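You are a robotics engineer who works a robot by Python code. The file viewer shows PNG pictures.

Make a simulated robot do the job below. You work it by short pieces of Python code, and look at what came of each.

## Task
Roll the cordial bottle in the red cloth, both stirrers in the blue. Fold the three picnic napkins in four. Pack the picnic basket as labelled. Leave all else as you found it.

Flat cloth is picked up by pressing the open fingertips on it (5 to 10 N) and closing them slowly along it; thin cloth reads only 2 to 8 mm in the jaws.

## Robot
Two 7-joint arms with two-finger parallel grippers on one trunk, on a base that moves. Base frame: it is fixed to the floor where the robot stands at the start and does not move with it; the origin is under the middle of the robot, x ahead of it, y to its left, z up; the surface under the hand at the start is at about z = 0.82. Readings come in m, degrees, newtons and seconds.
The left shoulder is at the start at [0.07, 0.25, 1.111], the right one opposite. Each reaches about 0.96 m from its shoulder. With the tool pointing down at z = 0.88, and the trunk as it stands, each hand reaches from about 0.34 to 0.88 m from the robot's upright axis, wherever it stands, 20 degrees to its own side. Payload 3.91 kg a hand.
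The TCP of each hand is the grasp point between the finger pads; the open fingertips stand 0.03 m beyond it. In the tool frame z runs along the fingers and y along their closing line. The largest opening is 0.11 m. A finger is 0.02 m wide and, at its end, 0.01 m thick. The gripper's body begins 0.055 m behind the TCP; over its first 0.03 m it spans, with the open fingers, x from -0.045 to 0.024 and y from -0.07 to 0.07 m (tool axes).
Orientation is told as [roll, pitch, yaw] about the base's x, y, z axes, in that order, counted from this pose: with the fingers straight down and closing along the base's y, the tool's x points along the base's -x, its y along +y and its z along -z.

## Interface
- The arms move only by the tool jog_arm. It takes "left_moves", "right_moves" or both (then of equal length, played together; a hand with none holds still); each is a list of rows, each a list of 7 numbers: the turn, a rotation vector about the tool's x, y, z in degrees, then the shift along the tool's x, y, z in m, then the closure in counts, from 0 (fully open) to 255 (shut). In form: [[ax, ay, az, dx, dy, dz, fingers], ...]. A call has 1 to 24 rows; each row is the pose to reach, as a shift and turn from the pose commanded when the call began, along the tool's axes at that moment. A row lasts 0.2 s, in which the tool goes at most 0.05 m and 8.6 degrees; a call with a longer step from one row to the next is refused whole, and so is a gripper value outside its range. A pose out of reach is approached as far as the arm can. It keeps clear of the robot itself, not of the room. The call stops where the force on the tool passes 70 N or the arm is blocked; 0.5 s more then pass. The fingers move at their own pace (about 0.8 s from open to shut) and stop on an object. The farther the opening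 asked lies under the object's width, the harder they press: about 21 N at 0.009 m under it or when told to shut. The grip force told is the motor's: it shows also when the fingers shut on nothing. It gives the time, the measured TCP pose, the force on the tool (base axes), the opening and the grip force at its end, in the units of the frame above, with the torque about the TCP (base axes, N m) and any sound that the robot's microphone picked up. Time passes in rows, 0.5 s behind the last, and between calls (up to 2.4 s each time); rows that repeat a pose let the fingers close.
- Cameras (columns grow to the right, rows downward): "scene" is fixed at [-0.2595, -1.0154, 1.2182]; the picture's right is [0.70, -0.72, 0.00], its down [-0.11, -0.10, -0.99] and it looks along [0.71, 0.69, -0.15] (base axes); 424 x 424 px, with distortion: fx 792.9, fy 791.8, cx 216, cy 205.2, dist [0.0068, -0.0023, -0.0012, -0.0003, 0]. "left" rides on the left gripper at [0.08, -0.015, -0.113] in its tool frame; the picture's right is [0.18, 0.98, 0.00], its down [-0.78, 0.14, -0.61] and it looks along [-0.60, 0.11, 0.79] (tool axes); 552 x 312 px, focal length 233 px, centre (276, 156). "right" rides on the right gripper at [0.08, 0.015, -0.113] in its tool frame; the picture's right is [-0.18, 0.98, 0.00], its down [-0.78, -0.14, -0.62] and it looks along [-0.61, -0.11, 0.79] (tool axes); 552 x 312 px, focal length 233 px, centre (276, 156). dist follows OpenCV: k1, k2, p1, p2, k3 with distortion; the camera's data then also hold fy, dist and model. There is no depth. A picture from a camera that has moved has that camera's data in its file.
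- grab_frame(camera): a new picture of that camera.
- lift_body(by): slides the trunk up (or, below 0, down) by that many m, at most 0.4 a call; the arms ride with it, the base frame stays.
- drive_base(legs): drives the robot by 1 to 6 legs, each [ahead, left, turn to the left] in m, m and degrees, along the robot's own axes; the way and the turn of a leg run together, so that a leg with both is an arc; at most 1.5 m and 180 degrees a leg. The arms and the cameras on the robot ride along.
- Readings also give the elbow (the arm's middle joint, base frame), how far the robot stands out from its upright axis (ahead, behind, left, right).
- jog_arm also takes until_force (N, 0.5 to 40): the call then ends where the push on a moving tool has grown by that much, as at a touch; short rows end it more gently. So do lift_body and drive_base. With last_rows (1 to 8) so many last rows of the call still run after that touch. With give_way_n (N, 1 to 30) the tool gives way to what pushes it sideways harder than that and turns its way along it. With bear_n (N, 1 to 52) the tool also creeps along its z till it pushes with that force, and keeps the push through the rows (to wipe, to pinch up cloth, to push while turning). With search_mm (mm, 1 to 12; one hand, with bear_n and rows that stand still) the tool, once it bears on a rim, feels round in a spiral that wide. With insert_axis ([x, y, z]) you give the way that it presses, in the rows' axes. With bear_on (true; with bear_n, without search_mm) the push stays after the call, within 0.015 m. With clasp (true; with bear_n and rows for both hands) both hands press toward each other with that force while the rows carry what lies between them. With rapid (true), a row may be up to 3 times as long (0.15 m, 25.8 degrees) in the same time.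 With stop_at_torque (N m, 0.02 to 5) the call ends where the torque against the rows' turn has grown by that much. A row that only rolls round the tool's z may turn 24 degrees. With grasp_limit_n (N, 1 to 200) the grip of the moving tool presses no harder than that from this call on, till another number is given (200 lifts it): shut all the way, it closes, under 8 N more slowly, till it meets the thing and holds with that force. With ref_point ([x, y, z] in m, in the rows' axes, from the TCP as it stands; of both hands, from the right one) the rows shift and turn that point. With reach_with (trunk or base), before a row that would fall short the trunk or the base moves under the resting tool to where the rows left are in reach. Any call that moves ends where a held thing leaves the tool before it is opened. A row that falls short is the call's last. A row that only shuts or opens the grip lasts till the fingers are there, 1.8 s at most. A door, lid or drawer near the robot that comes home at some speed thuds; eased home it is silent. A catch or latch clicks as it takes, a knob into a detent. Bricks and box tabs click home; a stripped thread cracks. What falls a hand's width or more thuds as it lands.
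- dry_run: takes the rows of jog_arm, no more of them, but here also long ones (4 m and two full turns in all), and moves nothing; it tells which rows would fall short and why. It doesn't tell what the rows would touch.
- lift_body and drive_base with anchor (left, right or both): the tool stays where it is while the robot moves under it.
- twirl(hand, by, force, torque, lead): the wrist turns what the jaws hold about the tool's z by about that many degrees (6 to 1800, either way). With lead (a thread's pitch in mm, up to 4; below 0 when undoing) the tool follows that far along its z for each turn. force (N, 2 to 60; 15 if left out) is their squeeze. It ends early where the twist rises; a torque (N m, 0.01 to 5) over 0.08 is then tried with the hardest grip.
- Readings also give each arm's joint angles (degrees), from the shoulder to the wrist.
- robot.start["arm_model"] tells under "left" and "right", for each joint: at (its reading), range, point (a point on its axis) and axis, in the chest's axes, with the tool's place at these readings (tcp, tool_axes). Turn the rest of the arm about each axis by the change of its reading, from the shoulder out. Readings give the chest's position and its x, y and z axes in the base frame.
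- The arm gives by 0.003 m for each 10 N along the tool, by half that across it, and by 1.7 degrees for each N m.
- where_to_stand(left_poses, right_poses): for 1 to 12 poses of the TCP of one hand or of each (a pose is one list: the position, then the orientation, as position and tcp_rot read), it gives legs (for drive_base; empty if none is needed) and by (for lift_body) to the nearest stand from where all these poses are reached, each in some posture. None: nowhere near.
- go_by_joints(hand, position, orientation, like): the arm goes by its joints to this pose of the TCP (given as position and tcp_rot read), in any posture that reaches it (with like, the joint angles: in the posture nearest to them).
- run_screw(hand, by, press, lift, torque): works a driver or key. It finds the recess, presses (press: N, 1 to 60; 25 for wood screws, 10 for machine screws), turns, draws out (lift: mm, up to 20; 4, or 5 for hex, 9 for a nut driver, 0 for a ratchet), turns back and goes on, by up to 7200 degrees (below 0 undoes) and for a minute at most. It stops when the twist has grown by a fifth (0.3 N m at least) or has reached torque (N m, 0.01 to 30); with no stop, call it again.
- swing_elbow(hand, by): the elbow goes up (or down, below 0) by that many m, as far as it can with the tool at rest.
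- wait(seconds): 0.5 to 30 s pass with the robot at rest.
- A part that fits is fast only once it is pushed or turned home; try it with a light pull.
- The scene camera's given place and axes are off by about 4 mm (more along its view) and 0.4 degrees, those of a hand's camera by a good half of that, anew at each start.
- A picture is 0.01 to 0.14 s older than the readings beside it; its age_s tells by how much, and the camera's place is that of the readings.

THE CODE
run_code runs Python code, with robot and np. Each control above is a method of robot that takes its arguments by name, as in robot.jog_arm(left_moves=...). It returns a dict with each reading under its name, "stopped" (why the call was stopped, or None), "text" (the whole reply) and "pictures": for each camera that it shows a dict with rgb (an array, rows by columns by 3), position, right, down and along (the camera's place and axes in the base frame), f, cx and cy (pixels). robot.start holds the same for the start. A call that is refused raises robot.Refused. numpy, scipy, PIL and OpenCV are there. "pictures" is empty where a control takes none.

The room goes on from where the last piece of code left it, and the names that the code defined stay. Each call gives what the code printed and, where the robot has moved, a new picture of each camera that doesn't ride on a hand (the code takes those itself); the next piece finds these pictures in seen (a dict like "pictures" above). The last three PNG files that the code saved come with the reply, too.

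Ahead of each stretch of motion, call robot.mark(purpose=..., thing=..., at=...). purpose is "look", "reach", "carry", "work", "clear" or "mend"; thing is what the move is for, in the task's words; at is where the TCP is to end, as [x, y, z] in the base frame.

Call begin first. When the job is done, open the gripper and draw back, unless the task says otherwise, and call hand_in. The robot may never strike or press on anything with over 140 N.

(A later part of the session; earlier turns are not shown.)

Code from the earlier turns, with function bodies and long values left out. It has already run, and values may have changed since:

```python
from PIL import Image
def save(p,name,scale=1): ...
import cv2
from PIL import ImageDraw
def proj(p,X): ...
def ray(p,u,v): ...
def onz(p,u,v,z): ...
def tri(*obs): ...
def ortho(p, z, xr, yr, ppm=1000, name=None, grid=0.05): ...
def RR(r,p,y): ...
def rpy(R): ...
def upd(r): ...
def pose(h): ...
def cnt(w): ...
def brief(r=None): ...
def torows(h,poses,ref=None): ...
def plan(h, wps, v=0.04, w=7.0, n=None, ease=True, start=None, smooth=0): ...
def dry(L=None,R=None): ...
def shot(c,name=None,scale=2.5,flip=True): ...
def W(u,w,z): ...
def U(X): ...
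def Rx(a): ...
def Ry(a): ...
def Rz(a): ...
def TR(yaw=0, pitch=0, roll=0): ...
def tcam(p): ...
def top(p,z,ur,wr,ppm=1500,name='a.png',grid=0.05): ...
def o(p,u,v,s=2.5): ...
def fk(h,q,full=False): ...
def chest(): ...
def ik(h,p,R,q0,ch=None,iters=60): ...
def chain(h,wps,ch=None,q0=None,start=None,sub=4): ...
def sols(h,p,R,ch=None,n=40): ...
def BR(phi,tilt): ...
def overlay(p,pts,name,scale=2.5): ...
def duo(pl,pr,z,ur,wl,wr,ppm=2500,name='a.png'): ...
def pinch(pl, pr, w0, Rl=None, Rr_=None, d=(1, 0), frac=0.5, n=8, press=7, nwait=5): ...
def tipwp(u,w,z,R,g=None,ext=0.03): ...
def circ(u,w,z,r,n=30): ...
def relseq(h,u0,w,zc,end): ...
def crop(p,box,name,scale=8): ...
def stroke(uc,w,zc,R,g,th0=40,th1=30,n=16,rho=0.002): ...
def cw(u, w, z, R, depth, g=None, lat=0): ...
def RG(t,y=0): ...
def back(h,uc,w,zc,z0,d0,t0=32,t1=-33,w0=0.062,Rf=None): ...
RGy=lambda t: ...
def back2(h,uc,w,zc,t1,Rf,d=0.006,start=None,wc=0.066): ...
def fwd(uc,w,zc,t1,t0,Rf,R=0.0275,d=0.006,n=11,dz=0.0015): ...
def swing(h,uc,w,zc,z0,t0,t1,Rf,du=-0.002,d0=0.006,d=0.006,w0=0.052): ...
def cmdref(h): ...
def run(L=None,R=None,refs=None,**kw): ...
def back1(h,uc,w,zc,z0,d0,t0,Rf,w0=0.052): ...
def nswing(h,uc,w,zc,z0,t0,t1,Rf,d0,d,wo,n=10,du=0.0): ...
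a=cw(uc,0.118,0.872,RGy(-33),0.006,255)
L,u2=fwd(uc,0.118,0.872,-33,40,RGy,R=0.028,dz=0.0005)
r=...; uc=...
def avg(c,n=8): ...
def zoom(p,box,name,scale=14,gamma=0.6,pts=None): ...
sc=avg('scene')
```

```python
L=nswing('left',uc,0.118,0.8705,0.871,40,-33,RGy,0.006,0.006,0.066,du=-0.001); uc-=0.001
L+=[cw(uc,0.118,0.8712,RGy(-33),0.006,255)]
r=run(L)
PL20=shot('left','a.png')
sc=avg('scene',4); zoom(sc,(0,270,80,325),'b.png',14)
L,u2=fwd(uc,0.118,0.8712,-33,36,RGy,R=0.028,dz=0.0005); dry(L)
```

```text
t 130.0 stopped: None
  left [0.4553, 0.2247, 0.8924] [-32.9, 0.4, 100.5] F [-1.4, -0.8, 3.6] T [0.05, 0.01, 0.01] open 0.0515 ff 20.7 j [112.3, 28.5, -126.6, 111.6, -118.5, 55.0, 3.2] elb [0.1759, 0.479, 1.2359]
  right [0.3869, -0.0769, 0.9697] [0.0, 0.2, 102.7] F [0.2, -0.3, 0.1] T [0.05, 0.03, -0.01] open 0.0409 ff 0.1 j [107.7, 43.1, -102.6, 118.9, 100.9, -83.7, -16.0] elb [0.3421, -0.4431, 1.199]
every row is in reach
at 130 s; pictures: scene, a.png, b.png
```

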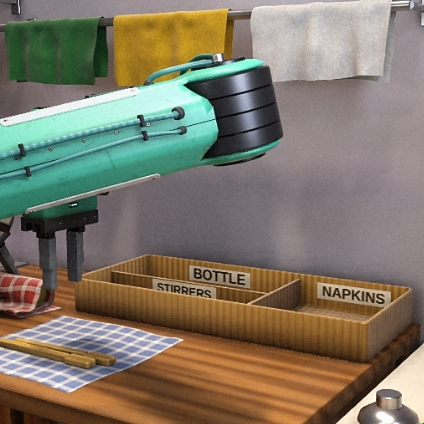

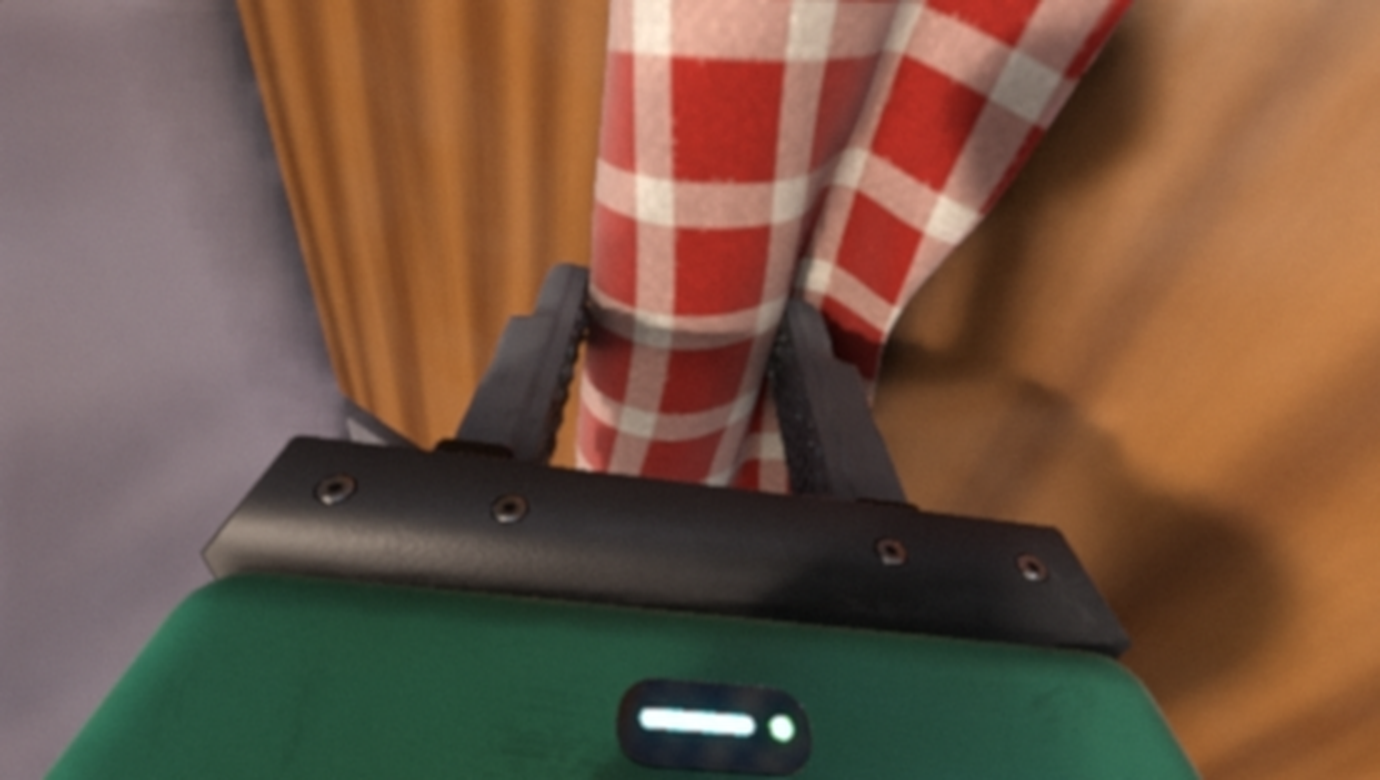

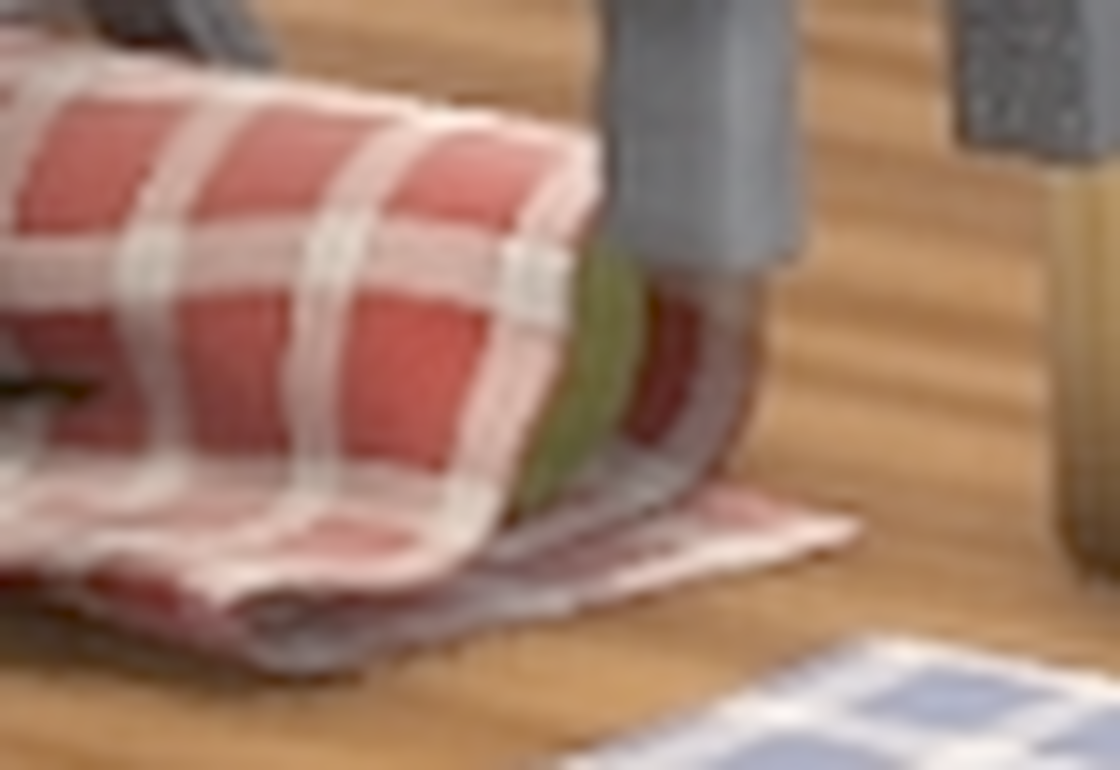

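```python
wp=[cw(uc+a_,0.118,z,RGy(t),0.006) for a_,z,t in[(0.0,0.8745,-26),(0.0,0.8745,0),(0.002,0.874,20),(0.006,0.872,41)]]
r=run(plan('left',wp,n=12)); uc+=0.006
PL21=shot('left')
sc=avg('scene',4); zoom(sc,(0,270,80,325),'b.png',14)
```

```text
t 133.3 stopped: None
  left [0.4909, 0.2307, 0.8899] [41.0, -0.3, 101.0] F [0.6, -0.5, 0.7] T [0.03, -0.25, 0.0] open 0.0515 ff 20.8 j [93.4, 8.7, -115.3, 45.6, -48.6, 110.1, -57.3] elb [0.2659, 0.3619, 1.1259]
  right [0.3872, -0.0772, 0.9695] [0.1, 0.1, 102.7] F [0.2, -0.2, 0.3] T [0.03, 0.04, 0.0] open 0.0409 ff 0.0 j [107.7, 43.1, -102.6, 119.1, 100.9, -83.6, -15.9] elb [0.3421, -0.444, 1.2001]
at 133 s; pictures: scene, left.png, b.png
```

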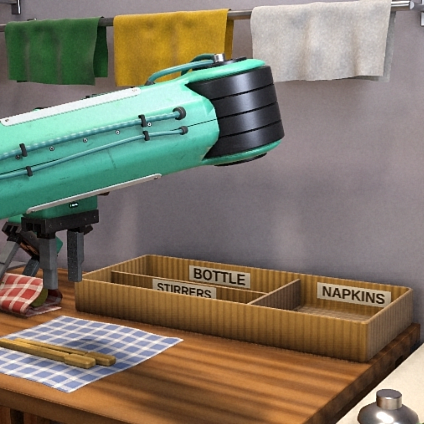

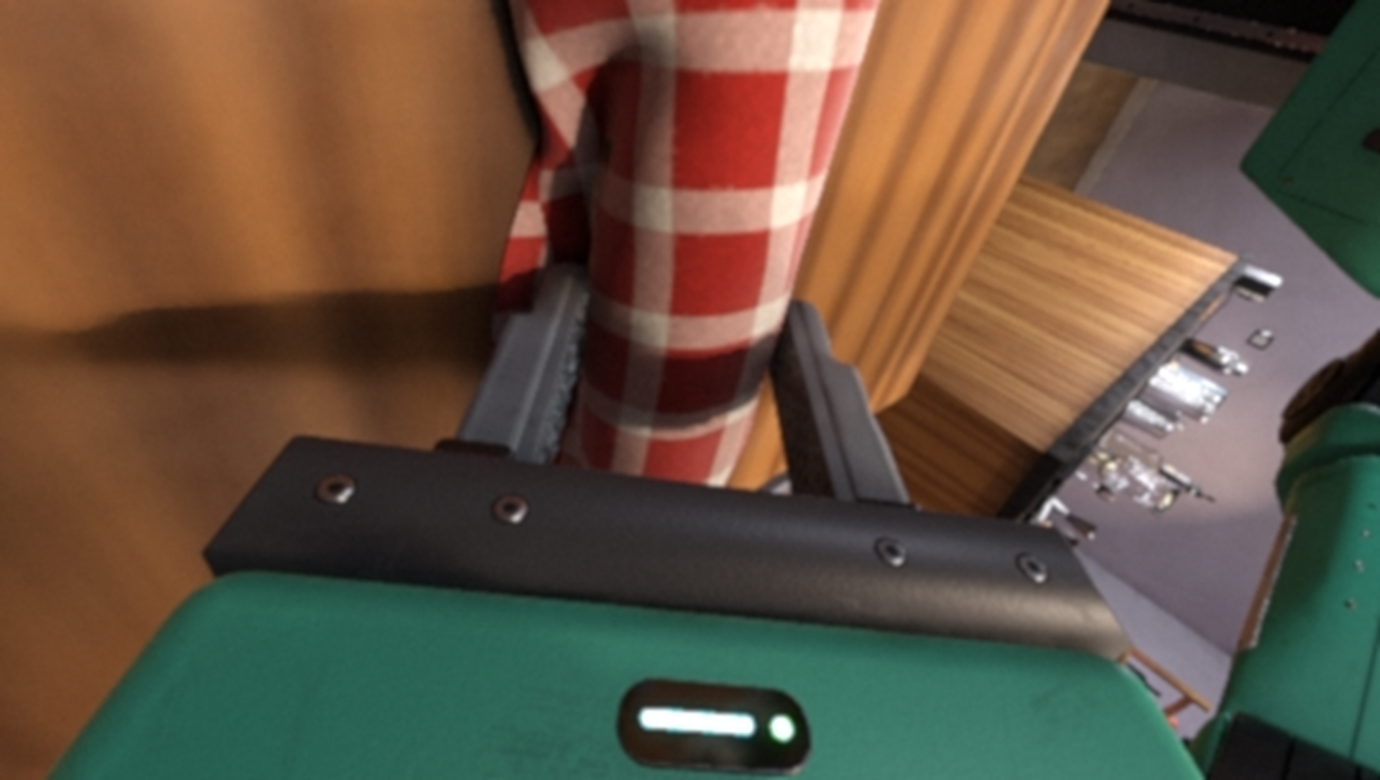

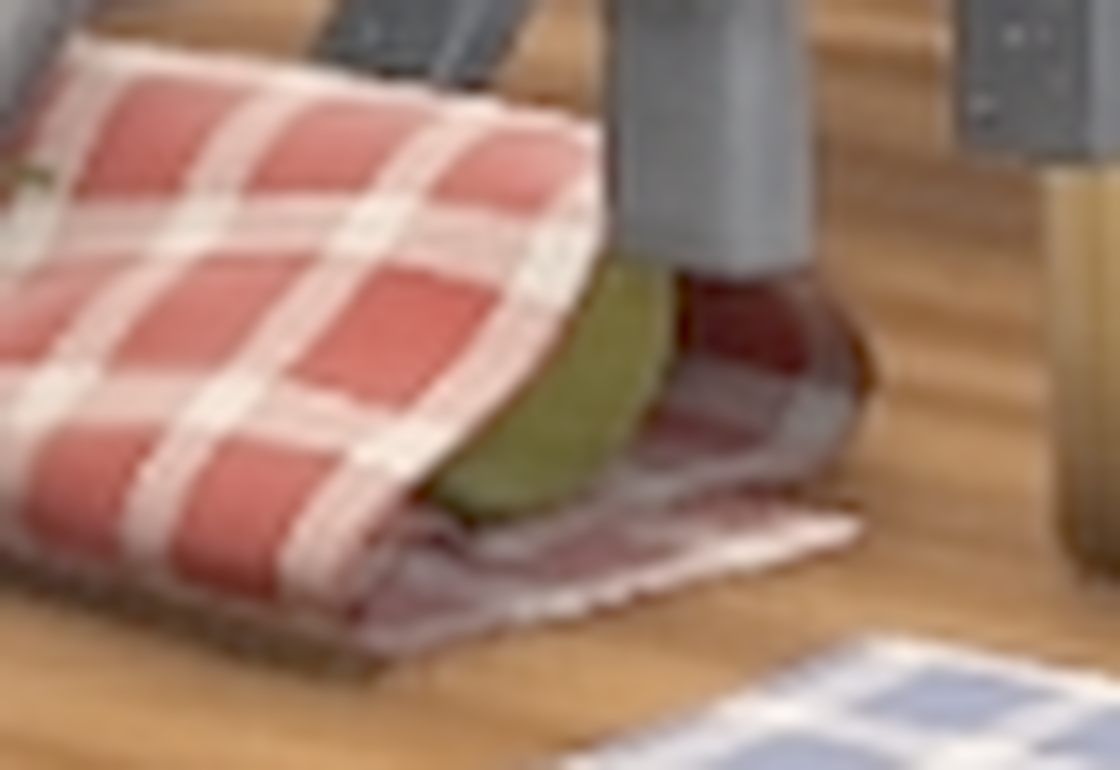

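```python
L=back1('left',uc,0.118,0.871,0.872,0.006,41,RGy)
r=run(L)
PL19=shot('left'); overlay(PL19,circ(uc-0.002,0.07,0.870,0.027)+circ(uc,0.12,0.870,0.027),'left.png')
sc=avg('scene',4); zoom(sc,(0,270,80,325),'b.png',14)
```

```text
t 135.6 stopped: None
  left [0.4703, 0.2284, 0.907] [0.2, 0.0, 100.6] F [0.0, -0.5, -0.3] T [0.07, 0.0, 0.0] open 0.1059 ff 0.1 j [108.5, 24.4, -119.2, 88.7, -71.6, 70.0, -35.6] elb [0.2, 0.4562, 1.22]
  right [0.3873, -0.0768, 0.9695] [0.1, 0.2, 102.7] F [0.0, -0.4, 0.1] T [0.06, 0.01, 0.0] open 0.0409 ff 0.1 j [107.6, 43.1, -102.7, 119.0, 100.8, -83.6, -15.9] elb [0.3419, -0.443, 1.1998]
at 136 s; pictures: scene, left.png, b.png
```

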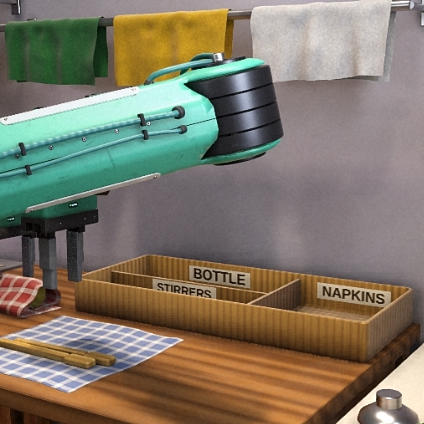

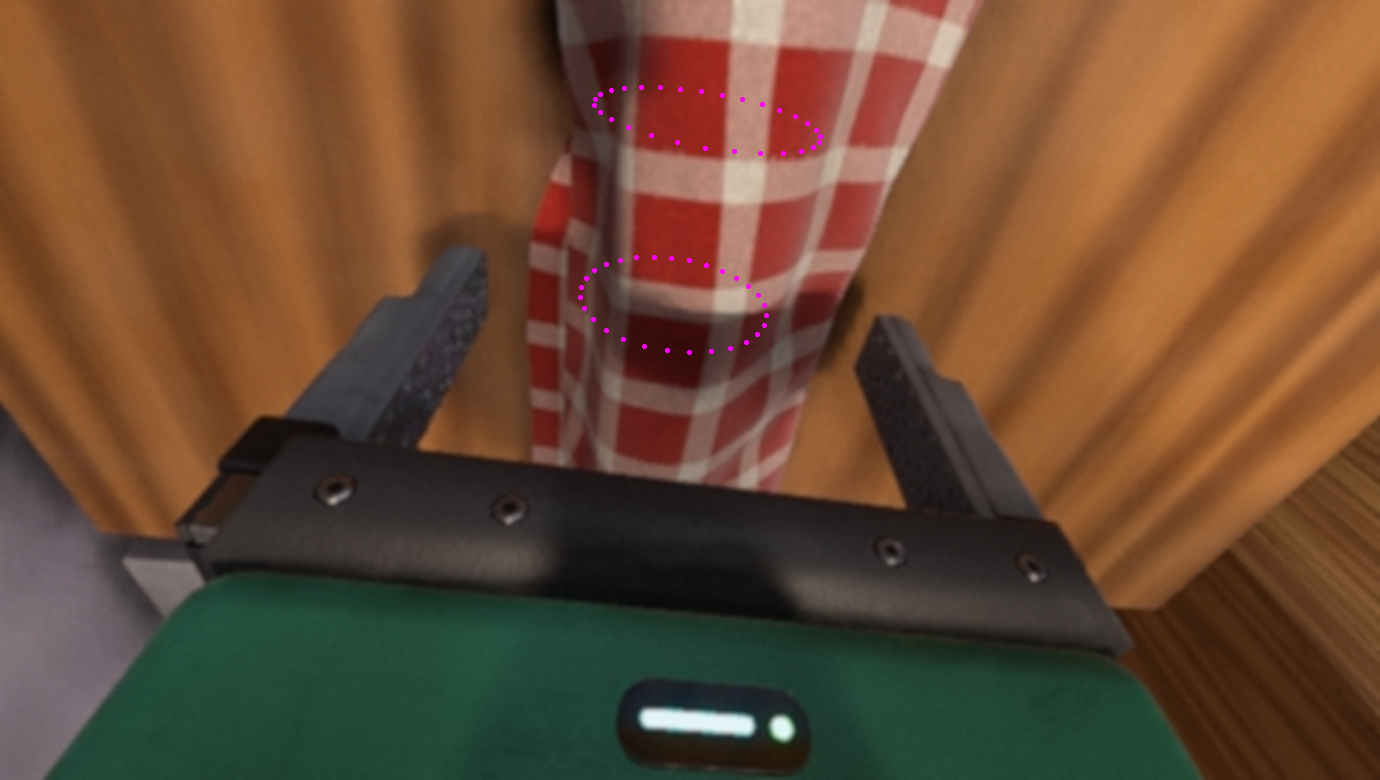

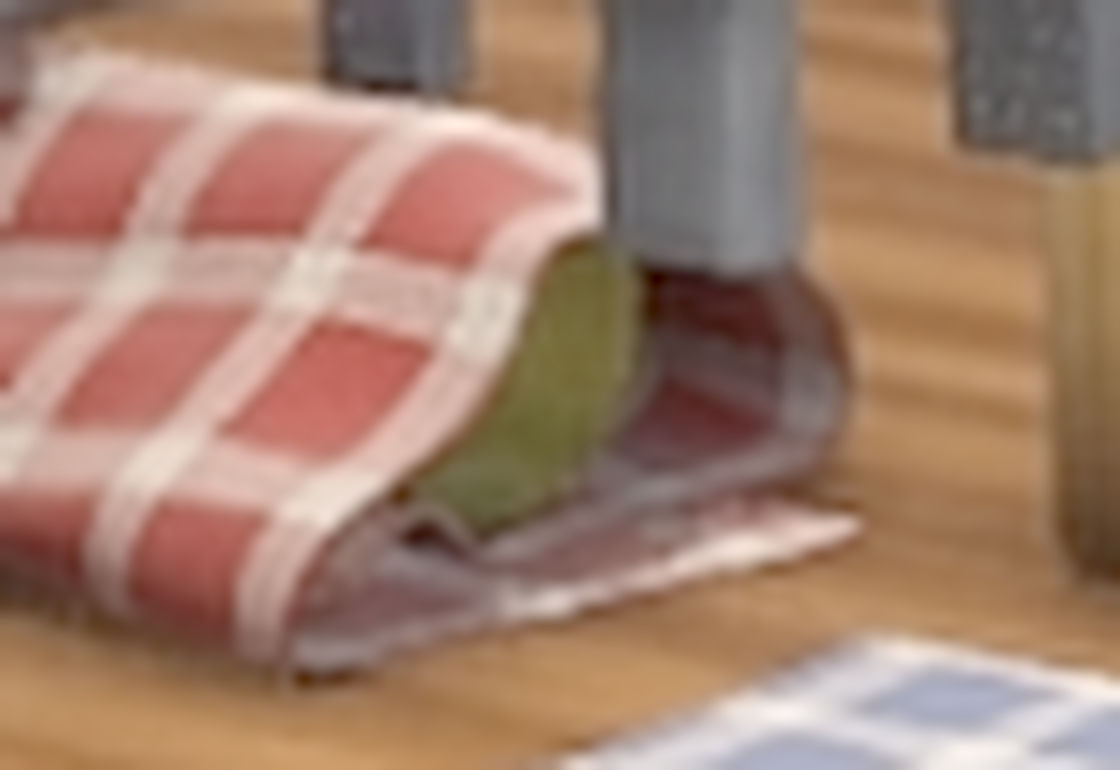

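```python
robot.mark(purpose='mend',thing='cordial bottle in the red cloth',at=list(W(0.43,0.118,0.892)))
def gripat(h,uc,w,zc,t1,Rf,d=0.006,start=None,n=5):
    sg=np.sign(t1)
    Q=plan(h,[cw(uc+sg*0.005,w,zc+0.002,Rf(sg*18),0.0,cnt(0.106)),cw(uc+sg*0.012,w,zc+0.016,Rf(t1),d,cnt(0.098))],n=n,ease=False,start=start)
    Q+=[cw(uc+sg*0.011,w,zc+0.013,Rf(t1),d,cnt(0.084)),cw(uc+sg*0.006,w,zc+0.009,Rf(t1),d,cnt(0.070)),cw(uc+sg*0.002,w,zc+0.005,Rf(t1),d,cnt(0.058)),cw(uc,w,zc+0.002,Rf(t1),d,cnt(0.050))]
    return Q+[cw(uc,w,zc+0.002,Rf(t1),d,255)]
def letgo(h,uc,w,zc,z0,d0,t0,Rf,w0=0.052,n=7):
    sg=np.sign(t0)
    a=cw(uc,w,z0,Rf(t0),d0,cnt(w0+0.012),sg*0.006)
    b=cw(uc,w,z0,Rf(t0),d0-0.003,cnt(w0+0.026),sg*0.012)
    return [a,b]+plan(h,[cw(uc,w,zc,Rf(t0-sg*10),-0.004,cnt(0.098),sg*0.014),cw(uc,w,zc,Rf(0),-0.006,cnt(0.108),sg*0.004)],start=b,n=n)
uc=0.505
r=run(gripat('left',uc,0.118,0.870,37,RGy,d=0.007))
PL20=shot('left','a.png')
if 0.049<r['left_opening']<0.062 and abs(r['left_contact_force'][2])<14:
    wp=[cw(uc+a_,0.118,z,RGy(t),0.007) for a_,z,t in[(-0.003,0.879,30),(-0.02,0.882,5),(-0.045,0.879,-20),(-0.062,0.8715,-39)]]
    r=run(plan('left',wp,n=13)); uc-=0.062
PL21=shot('left')
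sc=avg('scene',4); zoom(sc,(0,270,80,325),'b.png',14)
```

```text
t 138.3 stopped: None
  left [0.4806, 0.2279, 0.8924] [37.0, -0.1, 100.7] F [1.1, 0.2, 7.0] T [0.01, 0.01, 0.05] open 0.0512 ff 20.7 j [96.1, 11.9, -116.3, 54.0, -48.8, 104.1, -54.7] elb [0.2568, 0.3821, 1.1439]
  right [0.3871, -0.0773, 0.9695] [0.0, 0.1, 102.7] F [0.3, -0.3, 0.0] T [0.04, 0.05, 0.0] open 0.0409 ff 0.1 j [107.7, 43.1, -102.7, 119.0, 100.8, -83.6, -15.9] elb [0.3419, -0.443, 1.1998]
t 141.8 stopped: None
  left [0.3922, 0.2095, 0.8995] [-41.3, 0.4, 100.8] F [1.6, 2.9, 24.2] T [0.2, -0.75, 0.03] open 0.0462 ff 19.1 j [112.2, 30.5, -126.7, 125.7, -134.8, 64.8, 19.6] elb [0.168, 0.4889, 1.2329]
  right [0.3861, -0.077, 0.9697] [0.0, 0.2, 102.7] F [0.3, -0.1, 0.1] T [0.02, 0.05, 0.0] open 0.0409 ff 0.0 j [107.6, 43.0, -102.7, 118.8, 100.8, -83.6, -16.1] elb [0.3421, -0.4429, 1.199]
at 142 s; pictures: scene, a.png, left.png, b.png
```

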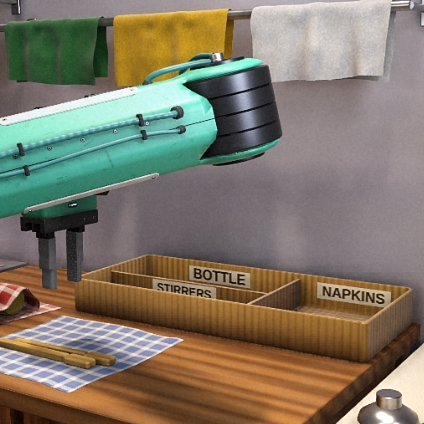

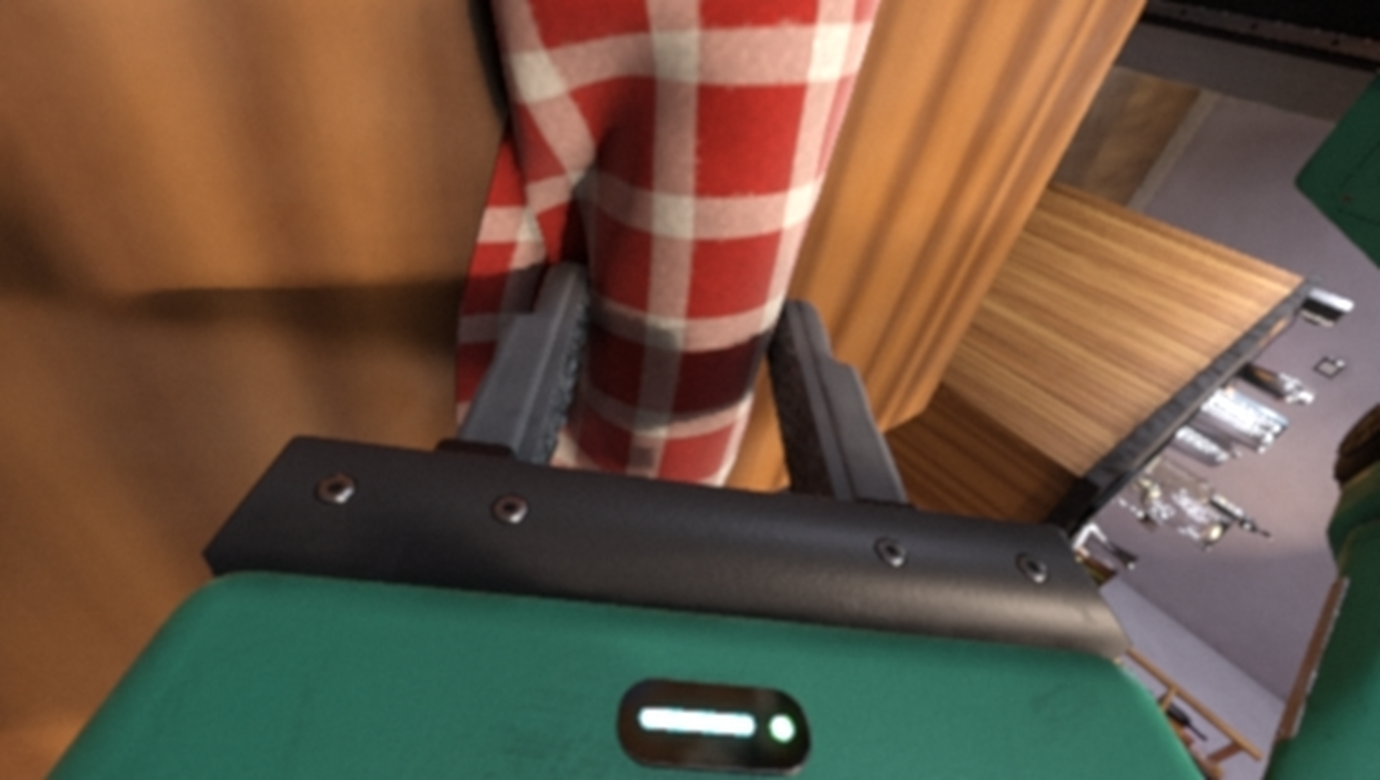

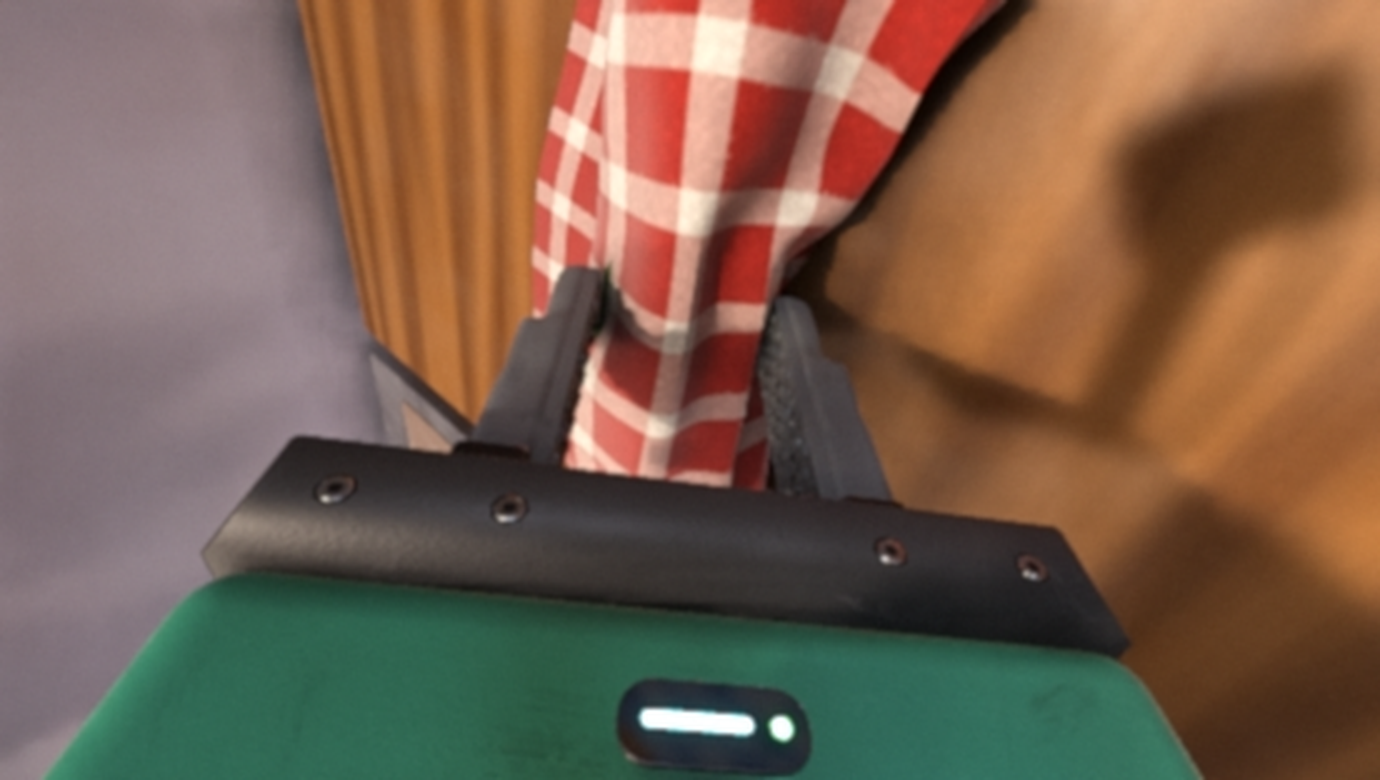

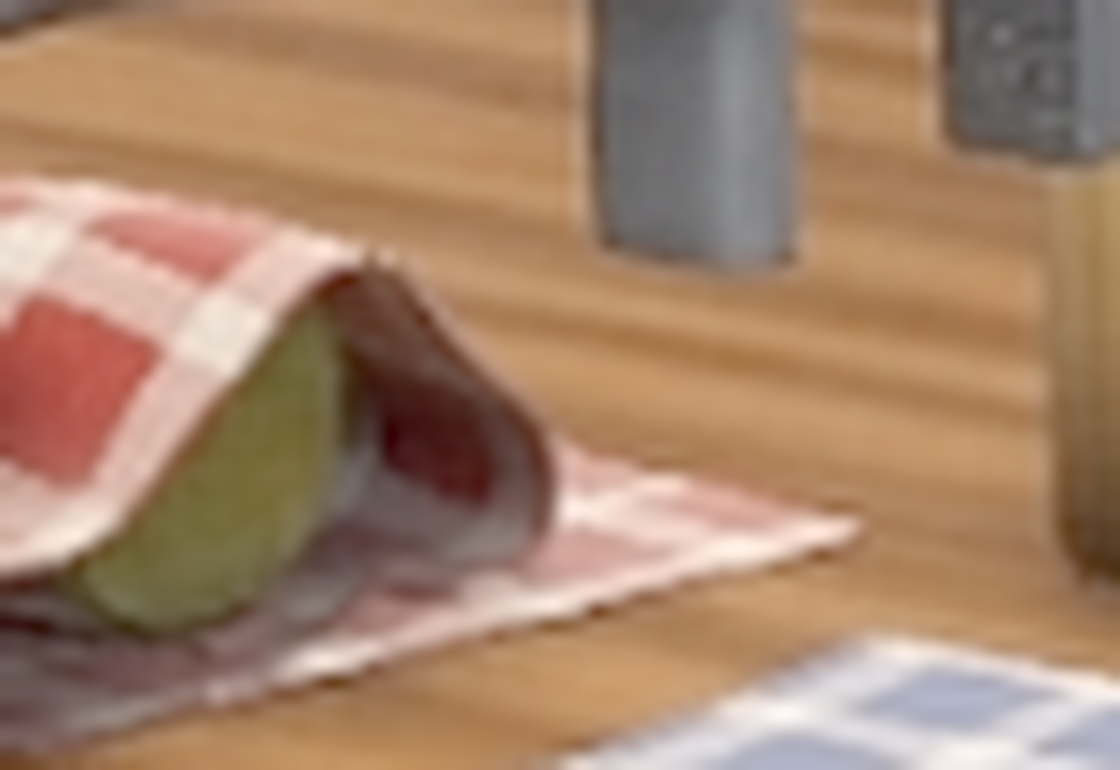

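```python
a=cw(uc,0.118,0.880,RGy(-40),0.005,cnt(0.056))
b=cw(uc+0.003,0.118,0.884,RGy(-38),0.002,cnt(0.075))
L=[a,b]+plan('left',[cw(0.455,0.118,0.882,RGy(-28),-0.004,cnt(0.1)),cw(0.462,0.118,0.872,RGy(0),-0.006,cnt(0.108))],start=b,n=7)
r=run(L)
PL19=shot('left'); overlay(PL19,circ(0.46,0.07,0.870,0.027)+circ(0.462,0.12,0.870,0.027),'left.png')
sc=avg('scene',4); zoom(sc,(0,270,80,325),'b.png',14)
top(PL19,0.845,(0.32,0.60),(-0.02,0.30),2800,'a.png',0.02)
```

```text
t 144.1 stopped: None
  left [0.4231, 0.2177, 0.9014] [2.1, -0.2, 100.6] F [-0.6, 0.0, 0.2] T [0.01, -0.07, 0.01] open 0.1072 ff 0.0 j [110.3, 26.6, -120.4, 97.4, -71.9, 68.9, -30.3] elb [0.1881, 0.4681, 1.228]
  right [0.387, -0.0768, 0.9695] [0.0, 0.2, 102.7] F [0.2, -0.3, 0.1] T [0.05, 0.03, 0.0] open 0.0409 ff 0.0 j [107.7, 43.1, -102.6, 119.0, 100.9, -83.7, -15.9] elb [0.3421, -0.4431, 1.2001]
at 144 s; pictures: scene, left.png, b.png, a.png
```

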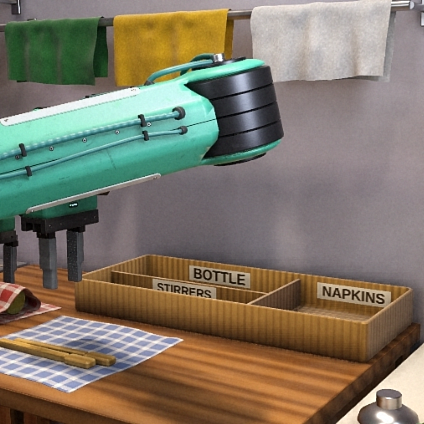

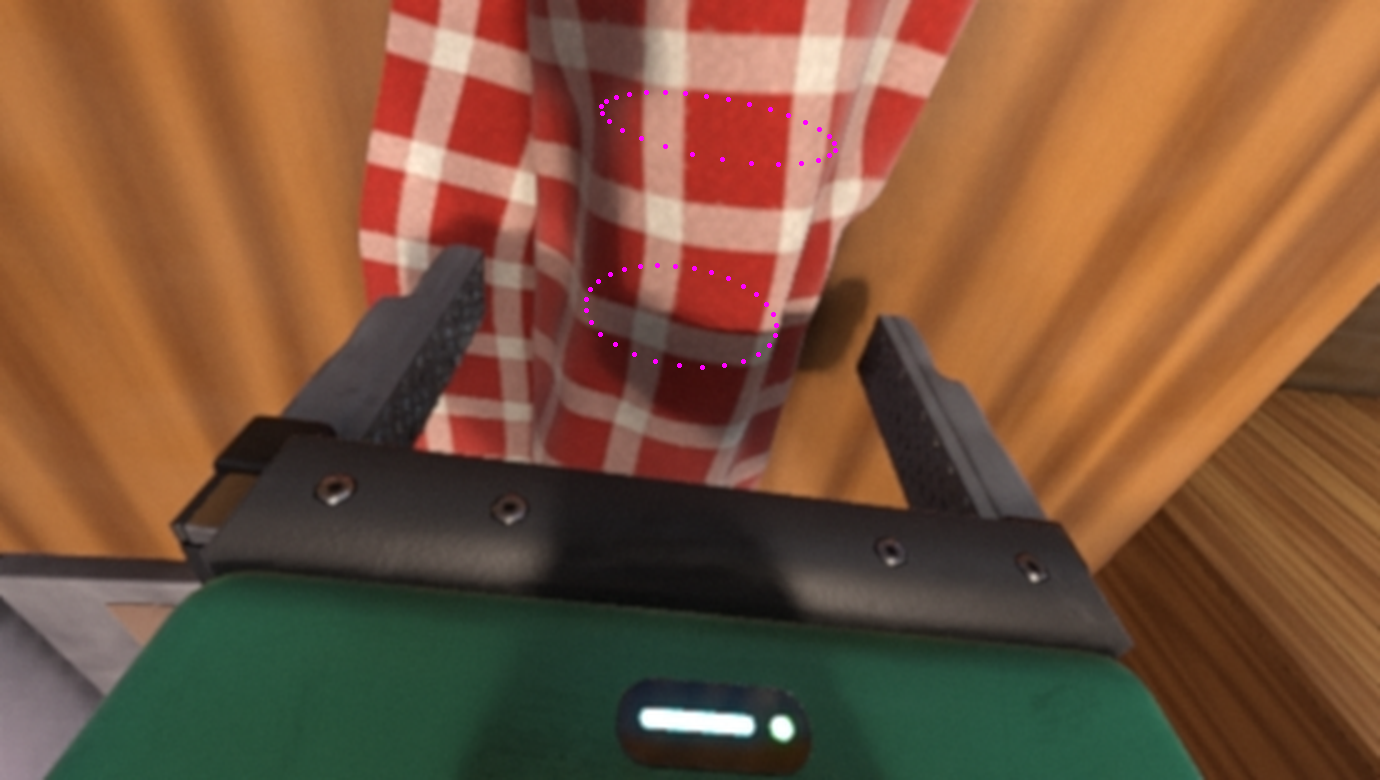

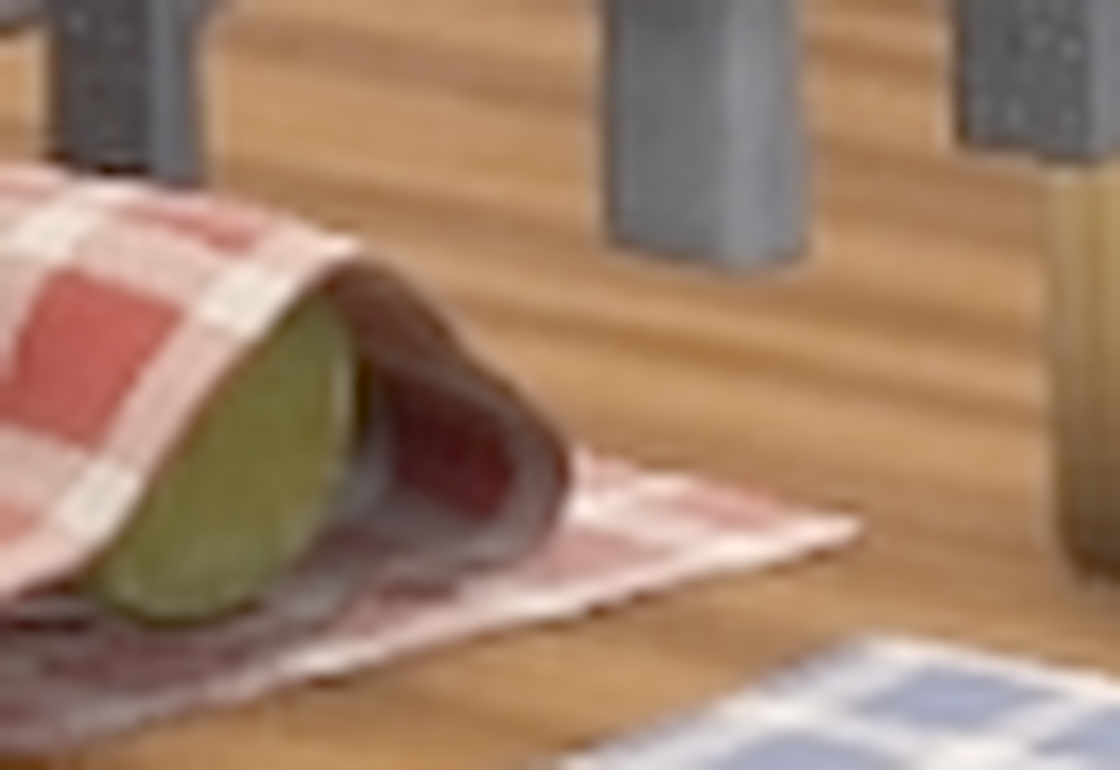

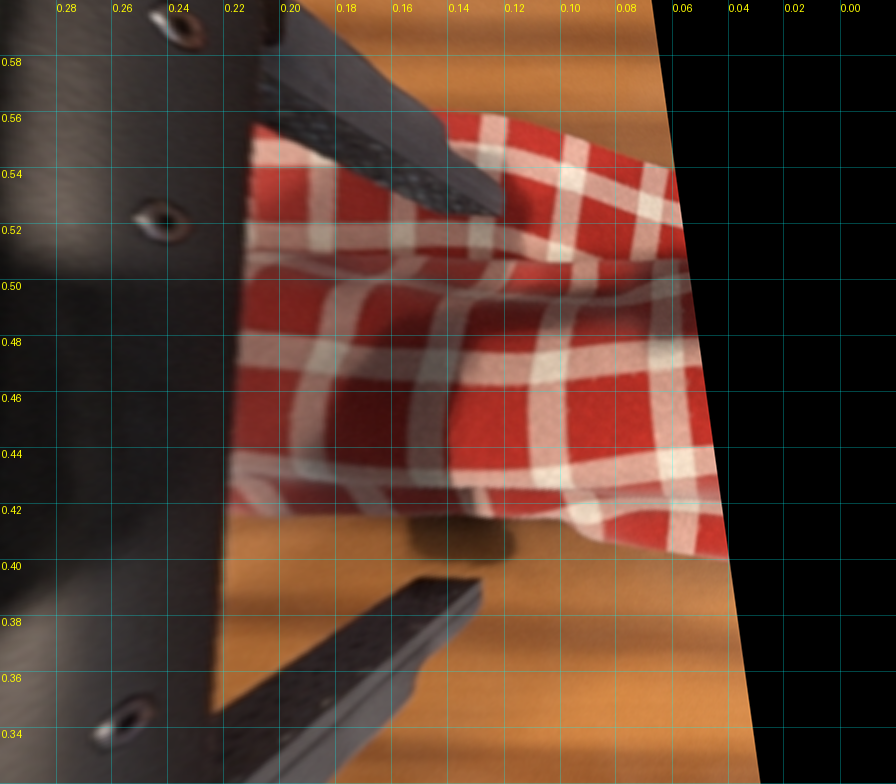

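```python
uc=0.461
def gripat2(h,uc,w,zc,t1,Rf,d=0.011,start=None):
    sg=np.sign(t1)
    Q=plan(h,[cw(uc+sg*0.002,w,zc+0.003,Rf(sg*15),0.002,cnt(0.092)),cw(uc+sg*0.003,w,zc+0.008,Rf(t1),d,cnt(0.076))],n=4,ease=False,start=start)
    Q+=[cw(uc+sg*0.002,w,zc+0.005,Rf(t1),d,cnt(0.062)),cw(uc,w,zc+0.0015,Rf(t1),d,cnt(0.052))]
    return Q+[cw(uc,w,zc+0.001,Rf(t1),d,255)]
r=run(gripat2('left',uc,0.118,0.870,27,RGy))
if 0.049<r['left_opening']<0.062 and abs(r['left_contact_force'][2])<14:
    wp=[cw(uc+a_,0.118,z,RGy(t),0.010) for a_,z,t in[(-0.003,0.880,22),(-0.02,0.886,0),(-0.045,0.882,-20),(-0.062,0.874,-32)]]
    r=run(plan('left',wp,n=11)); uc-=0.062
PL21=shot('left'); top(PL21,0.845,(0.32,0.60),(-0.02,0.30),2800,'a.png',0.02)
sc=avg('scene',4); zoom(sc,(0,270,80,325),'b.png',14)
```

```text
t 146.4 stopped: None
  left [0.433, 0.218, 0.8891] [27.1, 0.0, 100.5] F [0.4, -0.1, 2.6] T [0.01, -0.04, 0.0] open 0.0515 ff 21.0 j [101.7, 20.3, -117.6, 76.9, -53.3, 88.9, -45.2] elb [0.226, 0.434, 1.1801]
  right [0.3871, -0.0771, 0.9693] [0.0, 0.2, 102.7] F [0.1, -0.3, 0.3] T [0.04, 0.02, 0.0] open 0.0409 ff 0.0 j [107.6, 43.1, -102.7, 119.0, 100.7, -83.6, -15.9] elb [0.3421, -0.4431, 1.2001]
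t 149.7 stopped: None
  left [0.3538, 0.1999, 0.8907] [-32.1, -0.1, 101.0] F [-0.4, -0.4, -3.8] T [0.04, 0.02, 0.0] open 0.0515 ff 20.2 j [114.0, 30.0, -126.6, 128.6, -124.1, 63.7, 17.3] elb [0.1659, 0.4859, 1.2449]
  right [0.3872, -0.0767, 0.9693] [0.1, 0.2, 102.7] F [0.3, -0.4, 0.1] T [0.05, 0.05, 0.0] open 0.0409 ff 0.1 j [107.7, 43.1, -102.7, 119.0, 100.8, -83.6, -15.9] elb [0.3421, -0.4431, 1.2001]
at 150 s; pictures: scene, left.png, a.png, b.png
```

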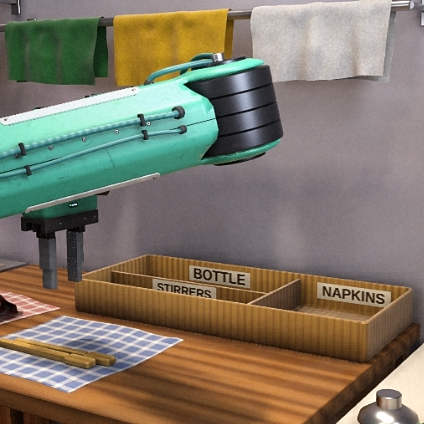

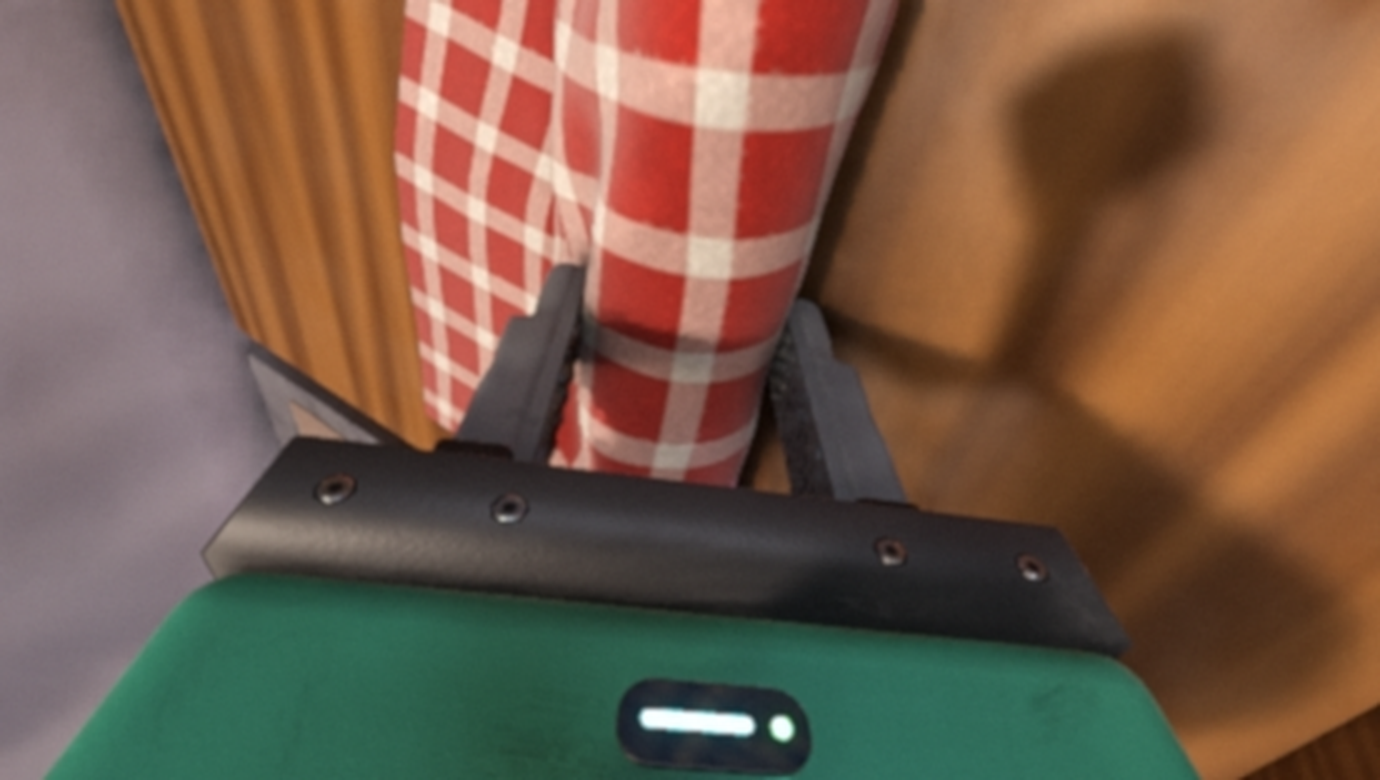

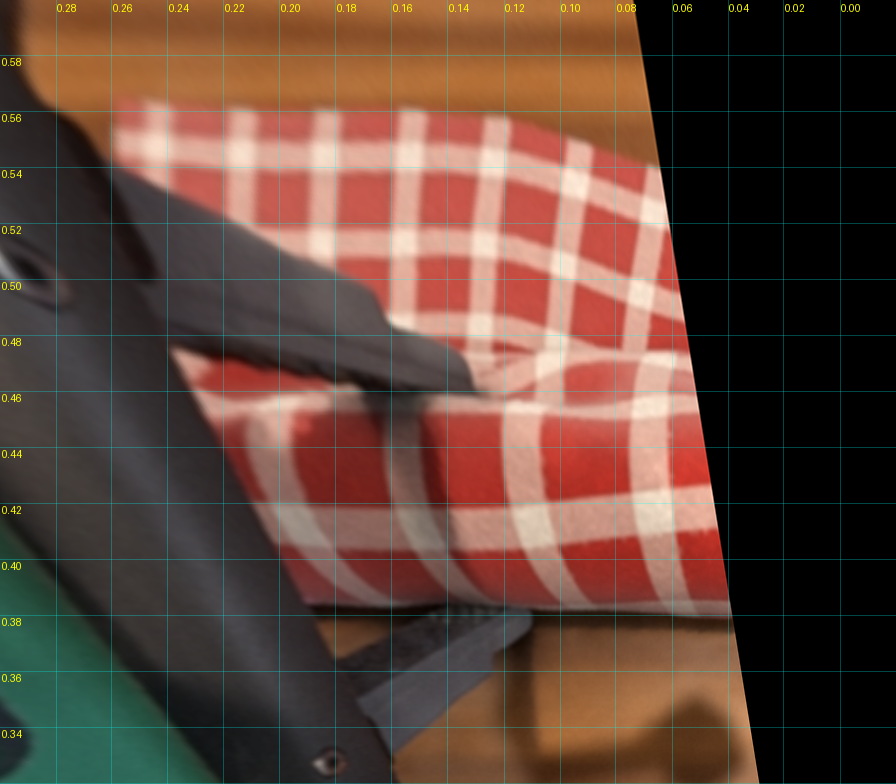

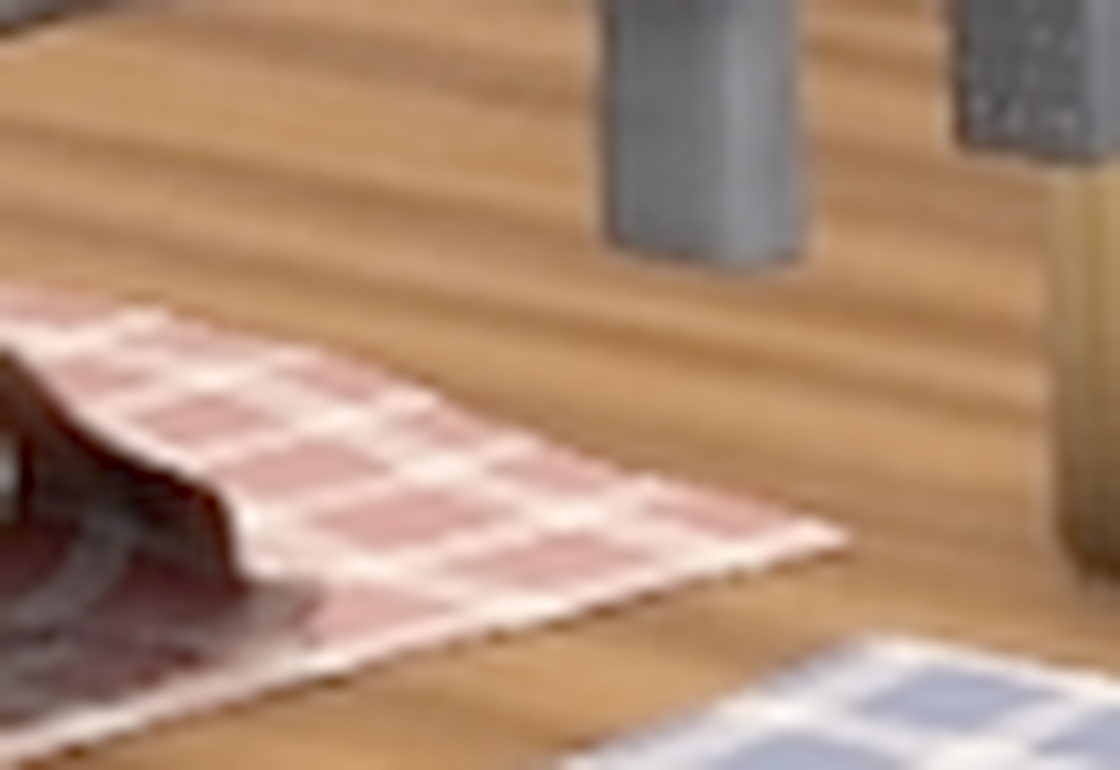

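```python
L=[cw(uc,0.118,0.8715,RGy(-31),0.010,255)]+letgo('left',uc,0.118,0.871,0.8715,0.010,-31,RGy,n=6)
r=run(L)
PL19=shot('left'); overlay(PL19,circ(uc-0.002,0.07,0.869,0.027)+circ(uc,0.12,0.869,0.027),'left.png')
top(PL19,0.845,(0.32,0.60),(-0.02,0.30),2800,'a.png',0.02)
```

```text
t 152.0 stopped: None
  left [0.3672, 0.2033, 0.9059] [0.3, -0.1, 100.5] F [-0.4, 0.0, 0.1] T [-0.01, -0.05, 0.01] open 0.1072 ff 0.0 j [113.2, 29.6, -120.8, 109.5, -76.0, 66.5, -20.9] elb [0.17, 0.4831, 1.2418]
  right [0.387, -0.0768, 0.9693] [0.0, 0.2, 102.7] F [0.2, -0.4, 0.2] T [0.06, 0.04, 0.0] open 0.0409 ff 0.1 j [107.7, 43.1, -102.7, 119.0, 100.9, -83.6, -15.9] elb [0.3421, -0.4431, 1.2001]
at 152 s; pictures: scene, left.png, a.png
```

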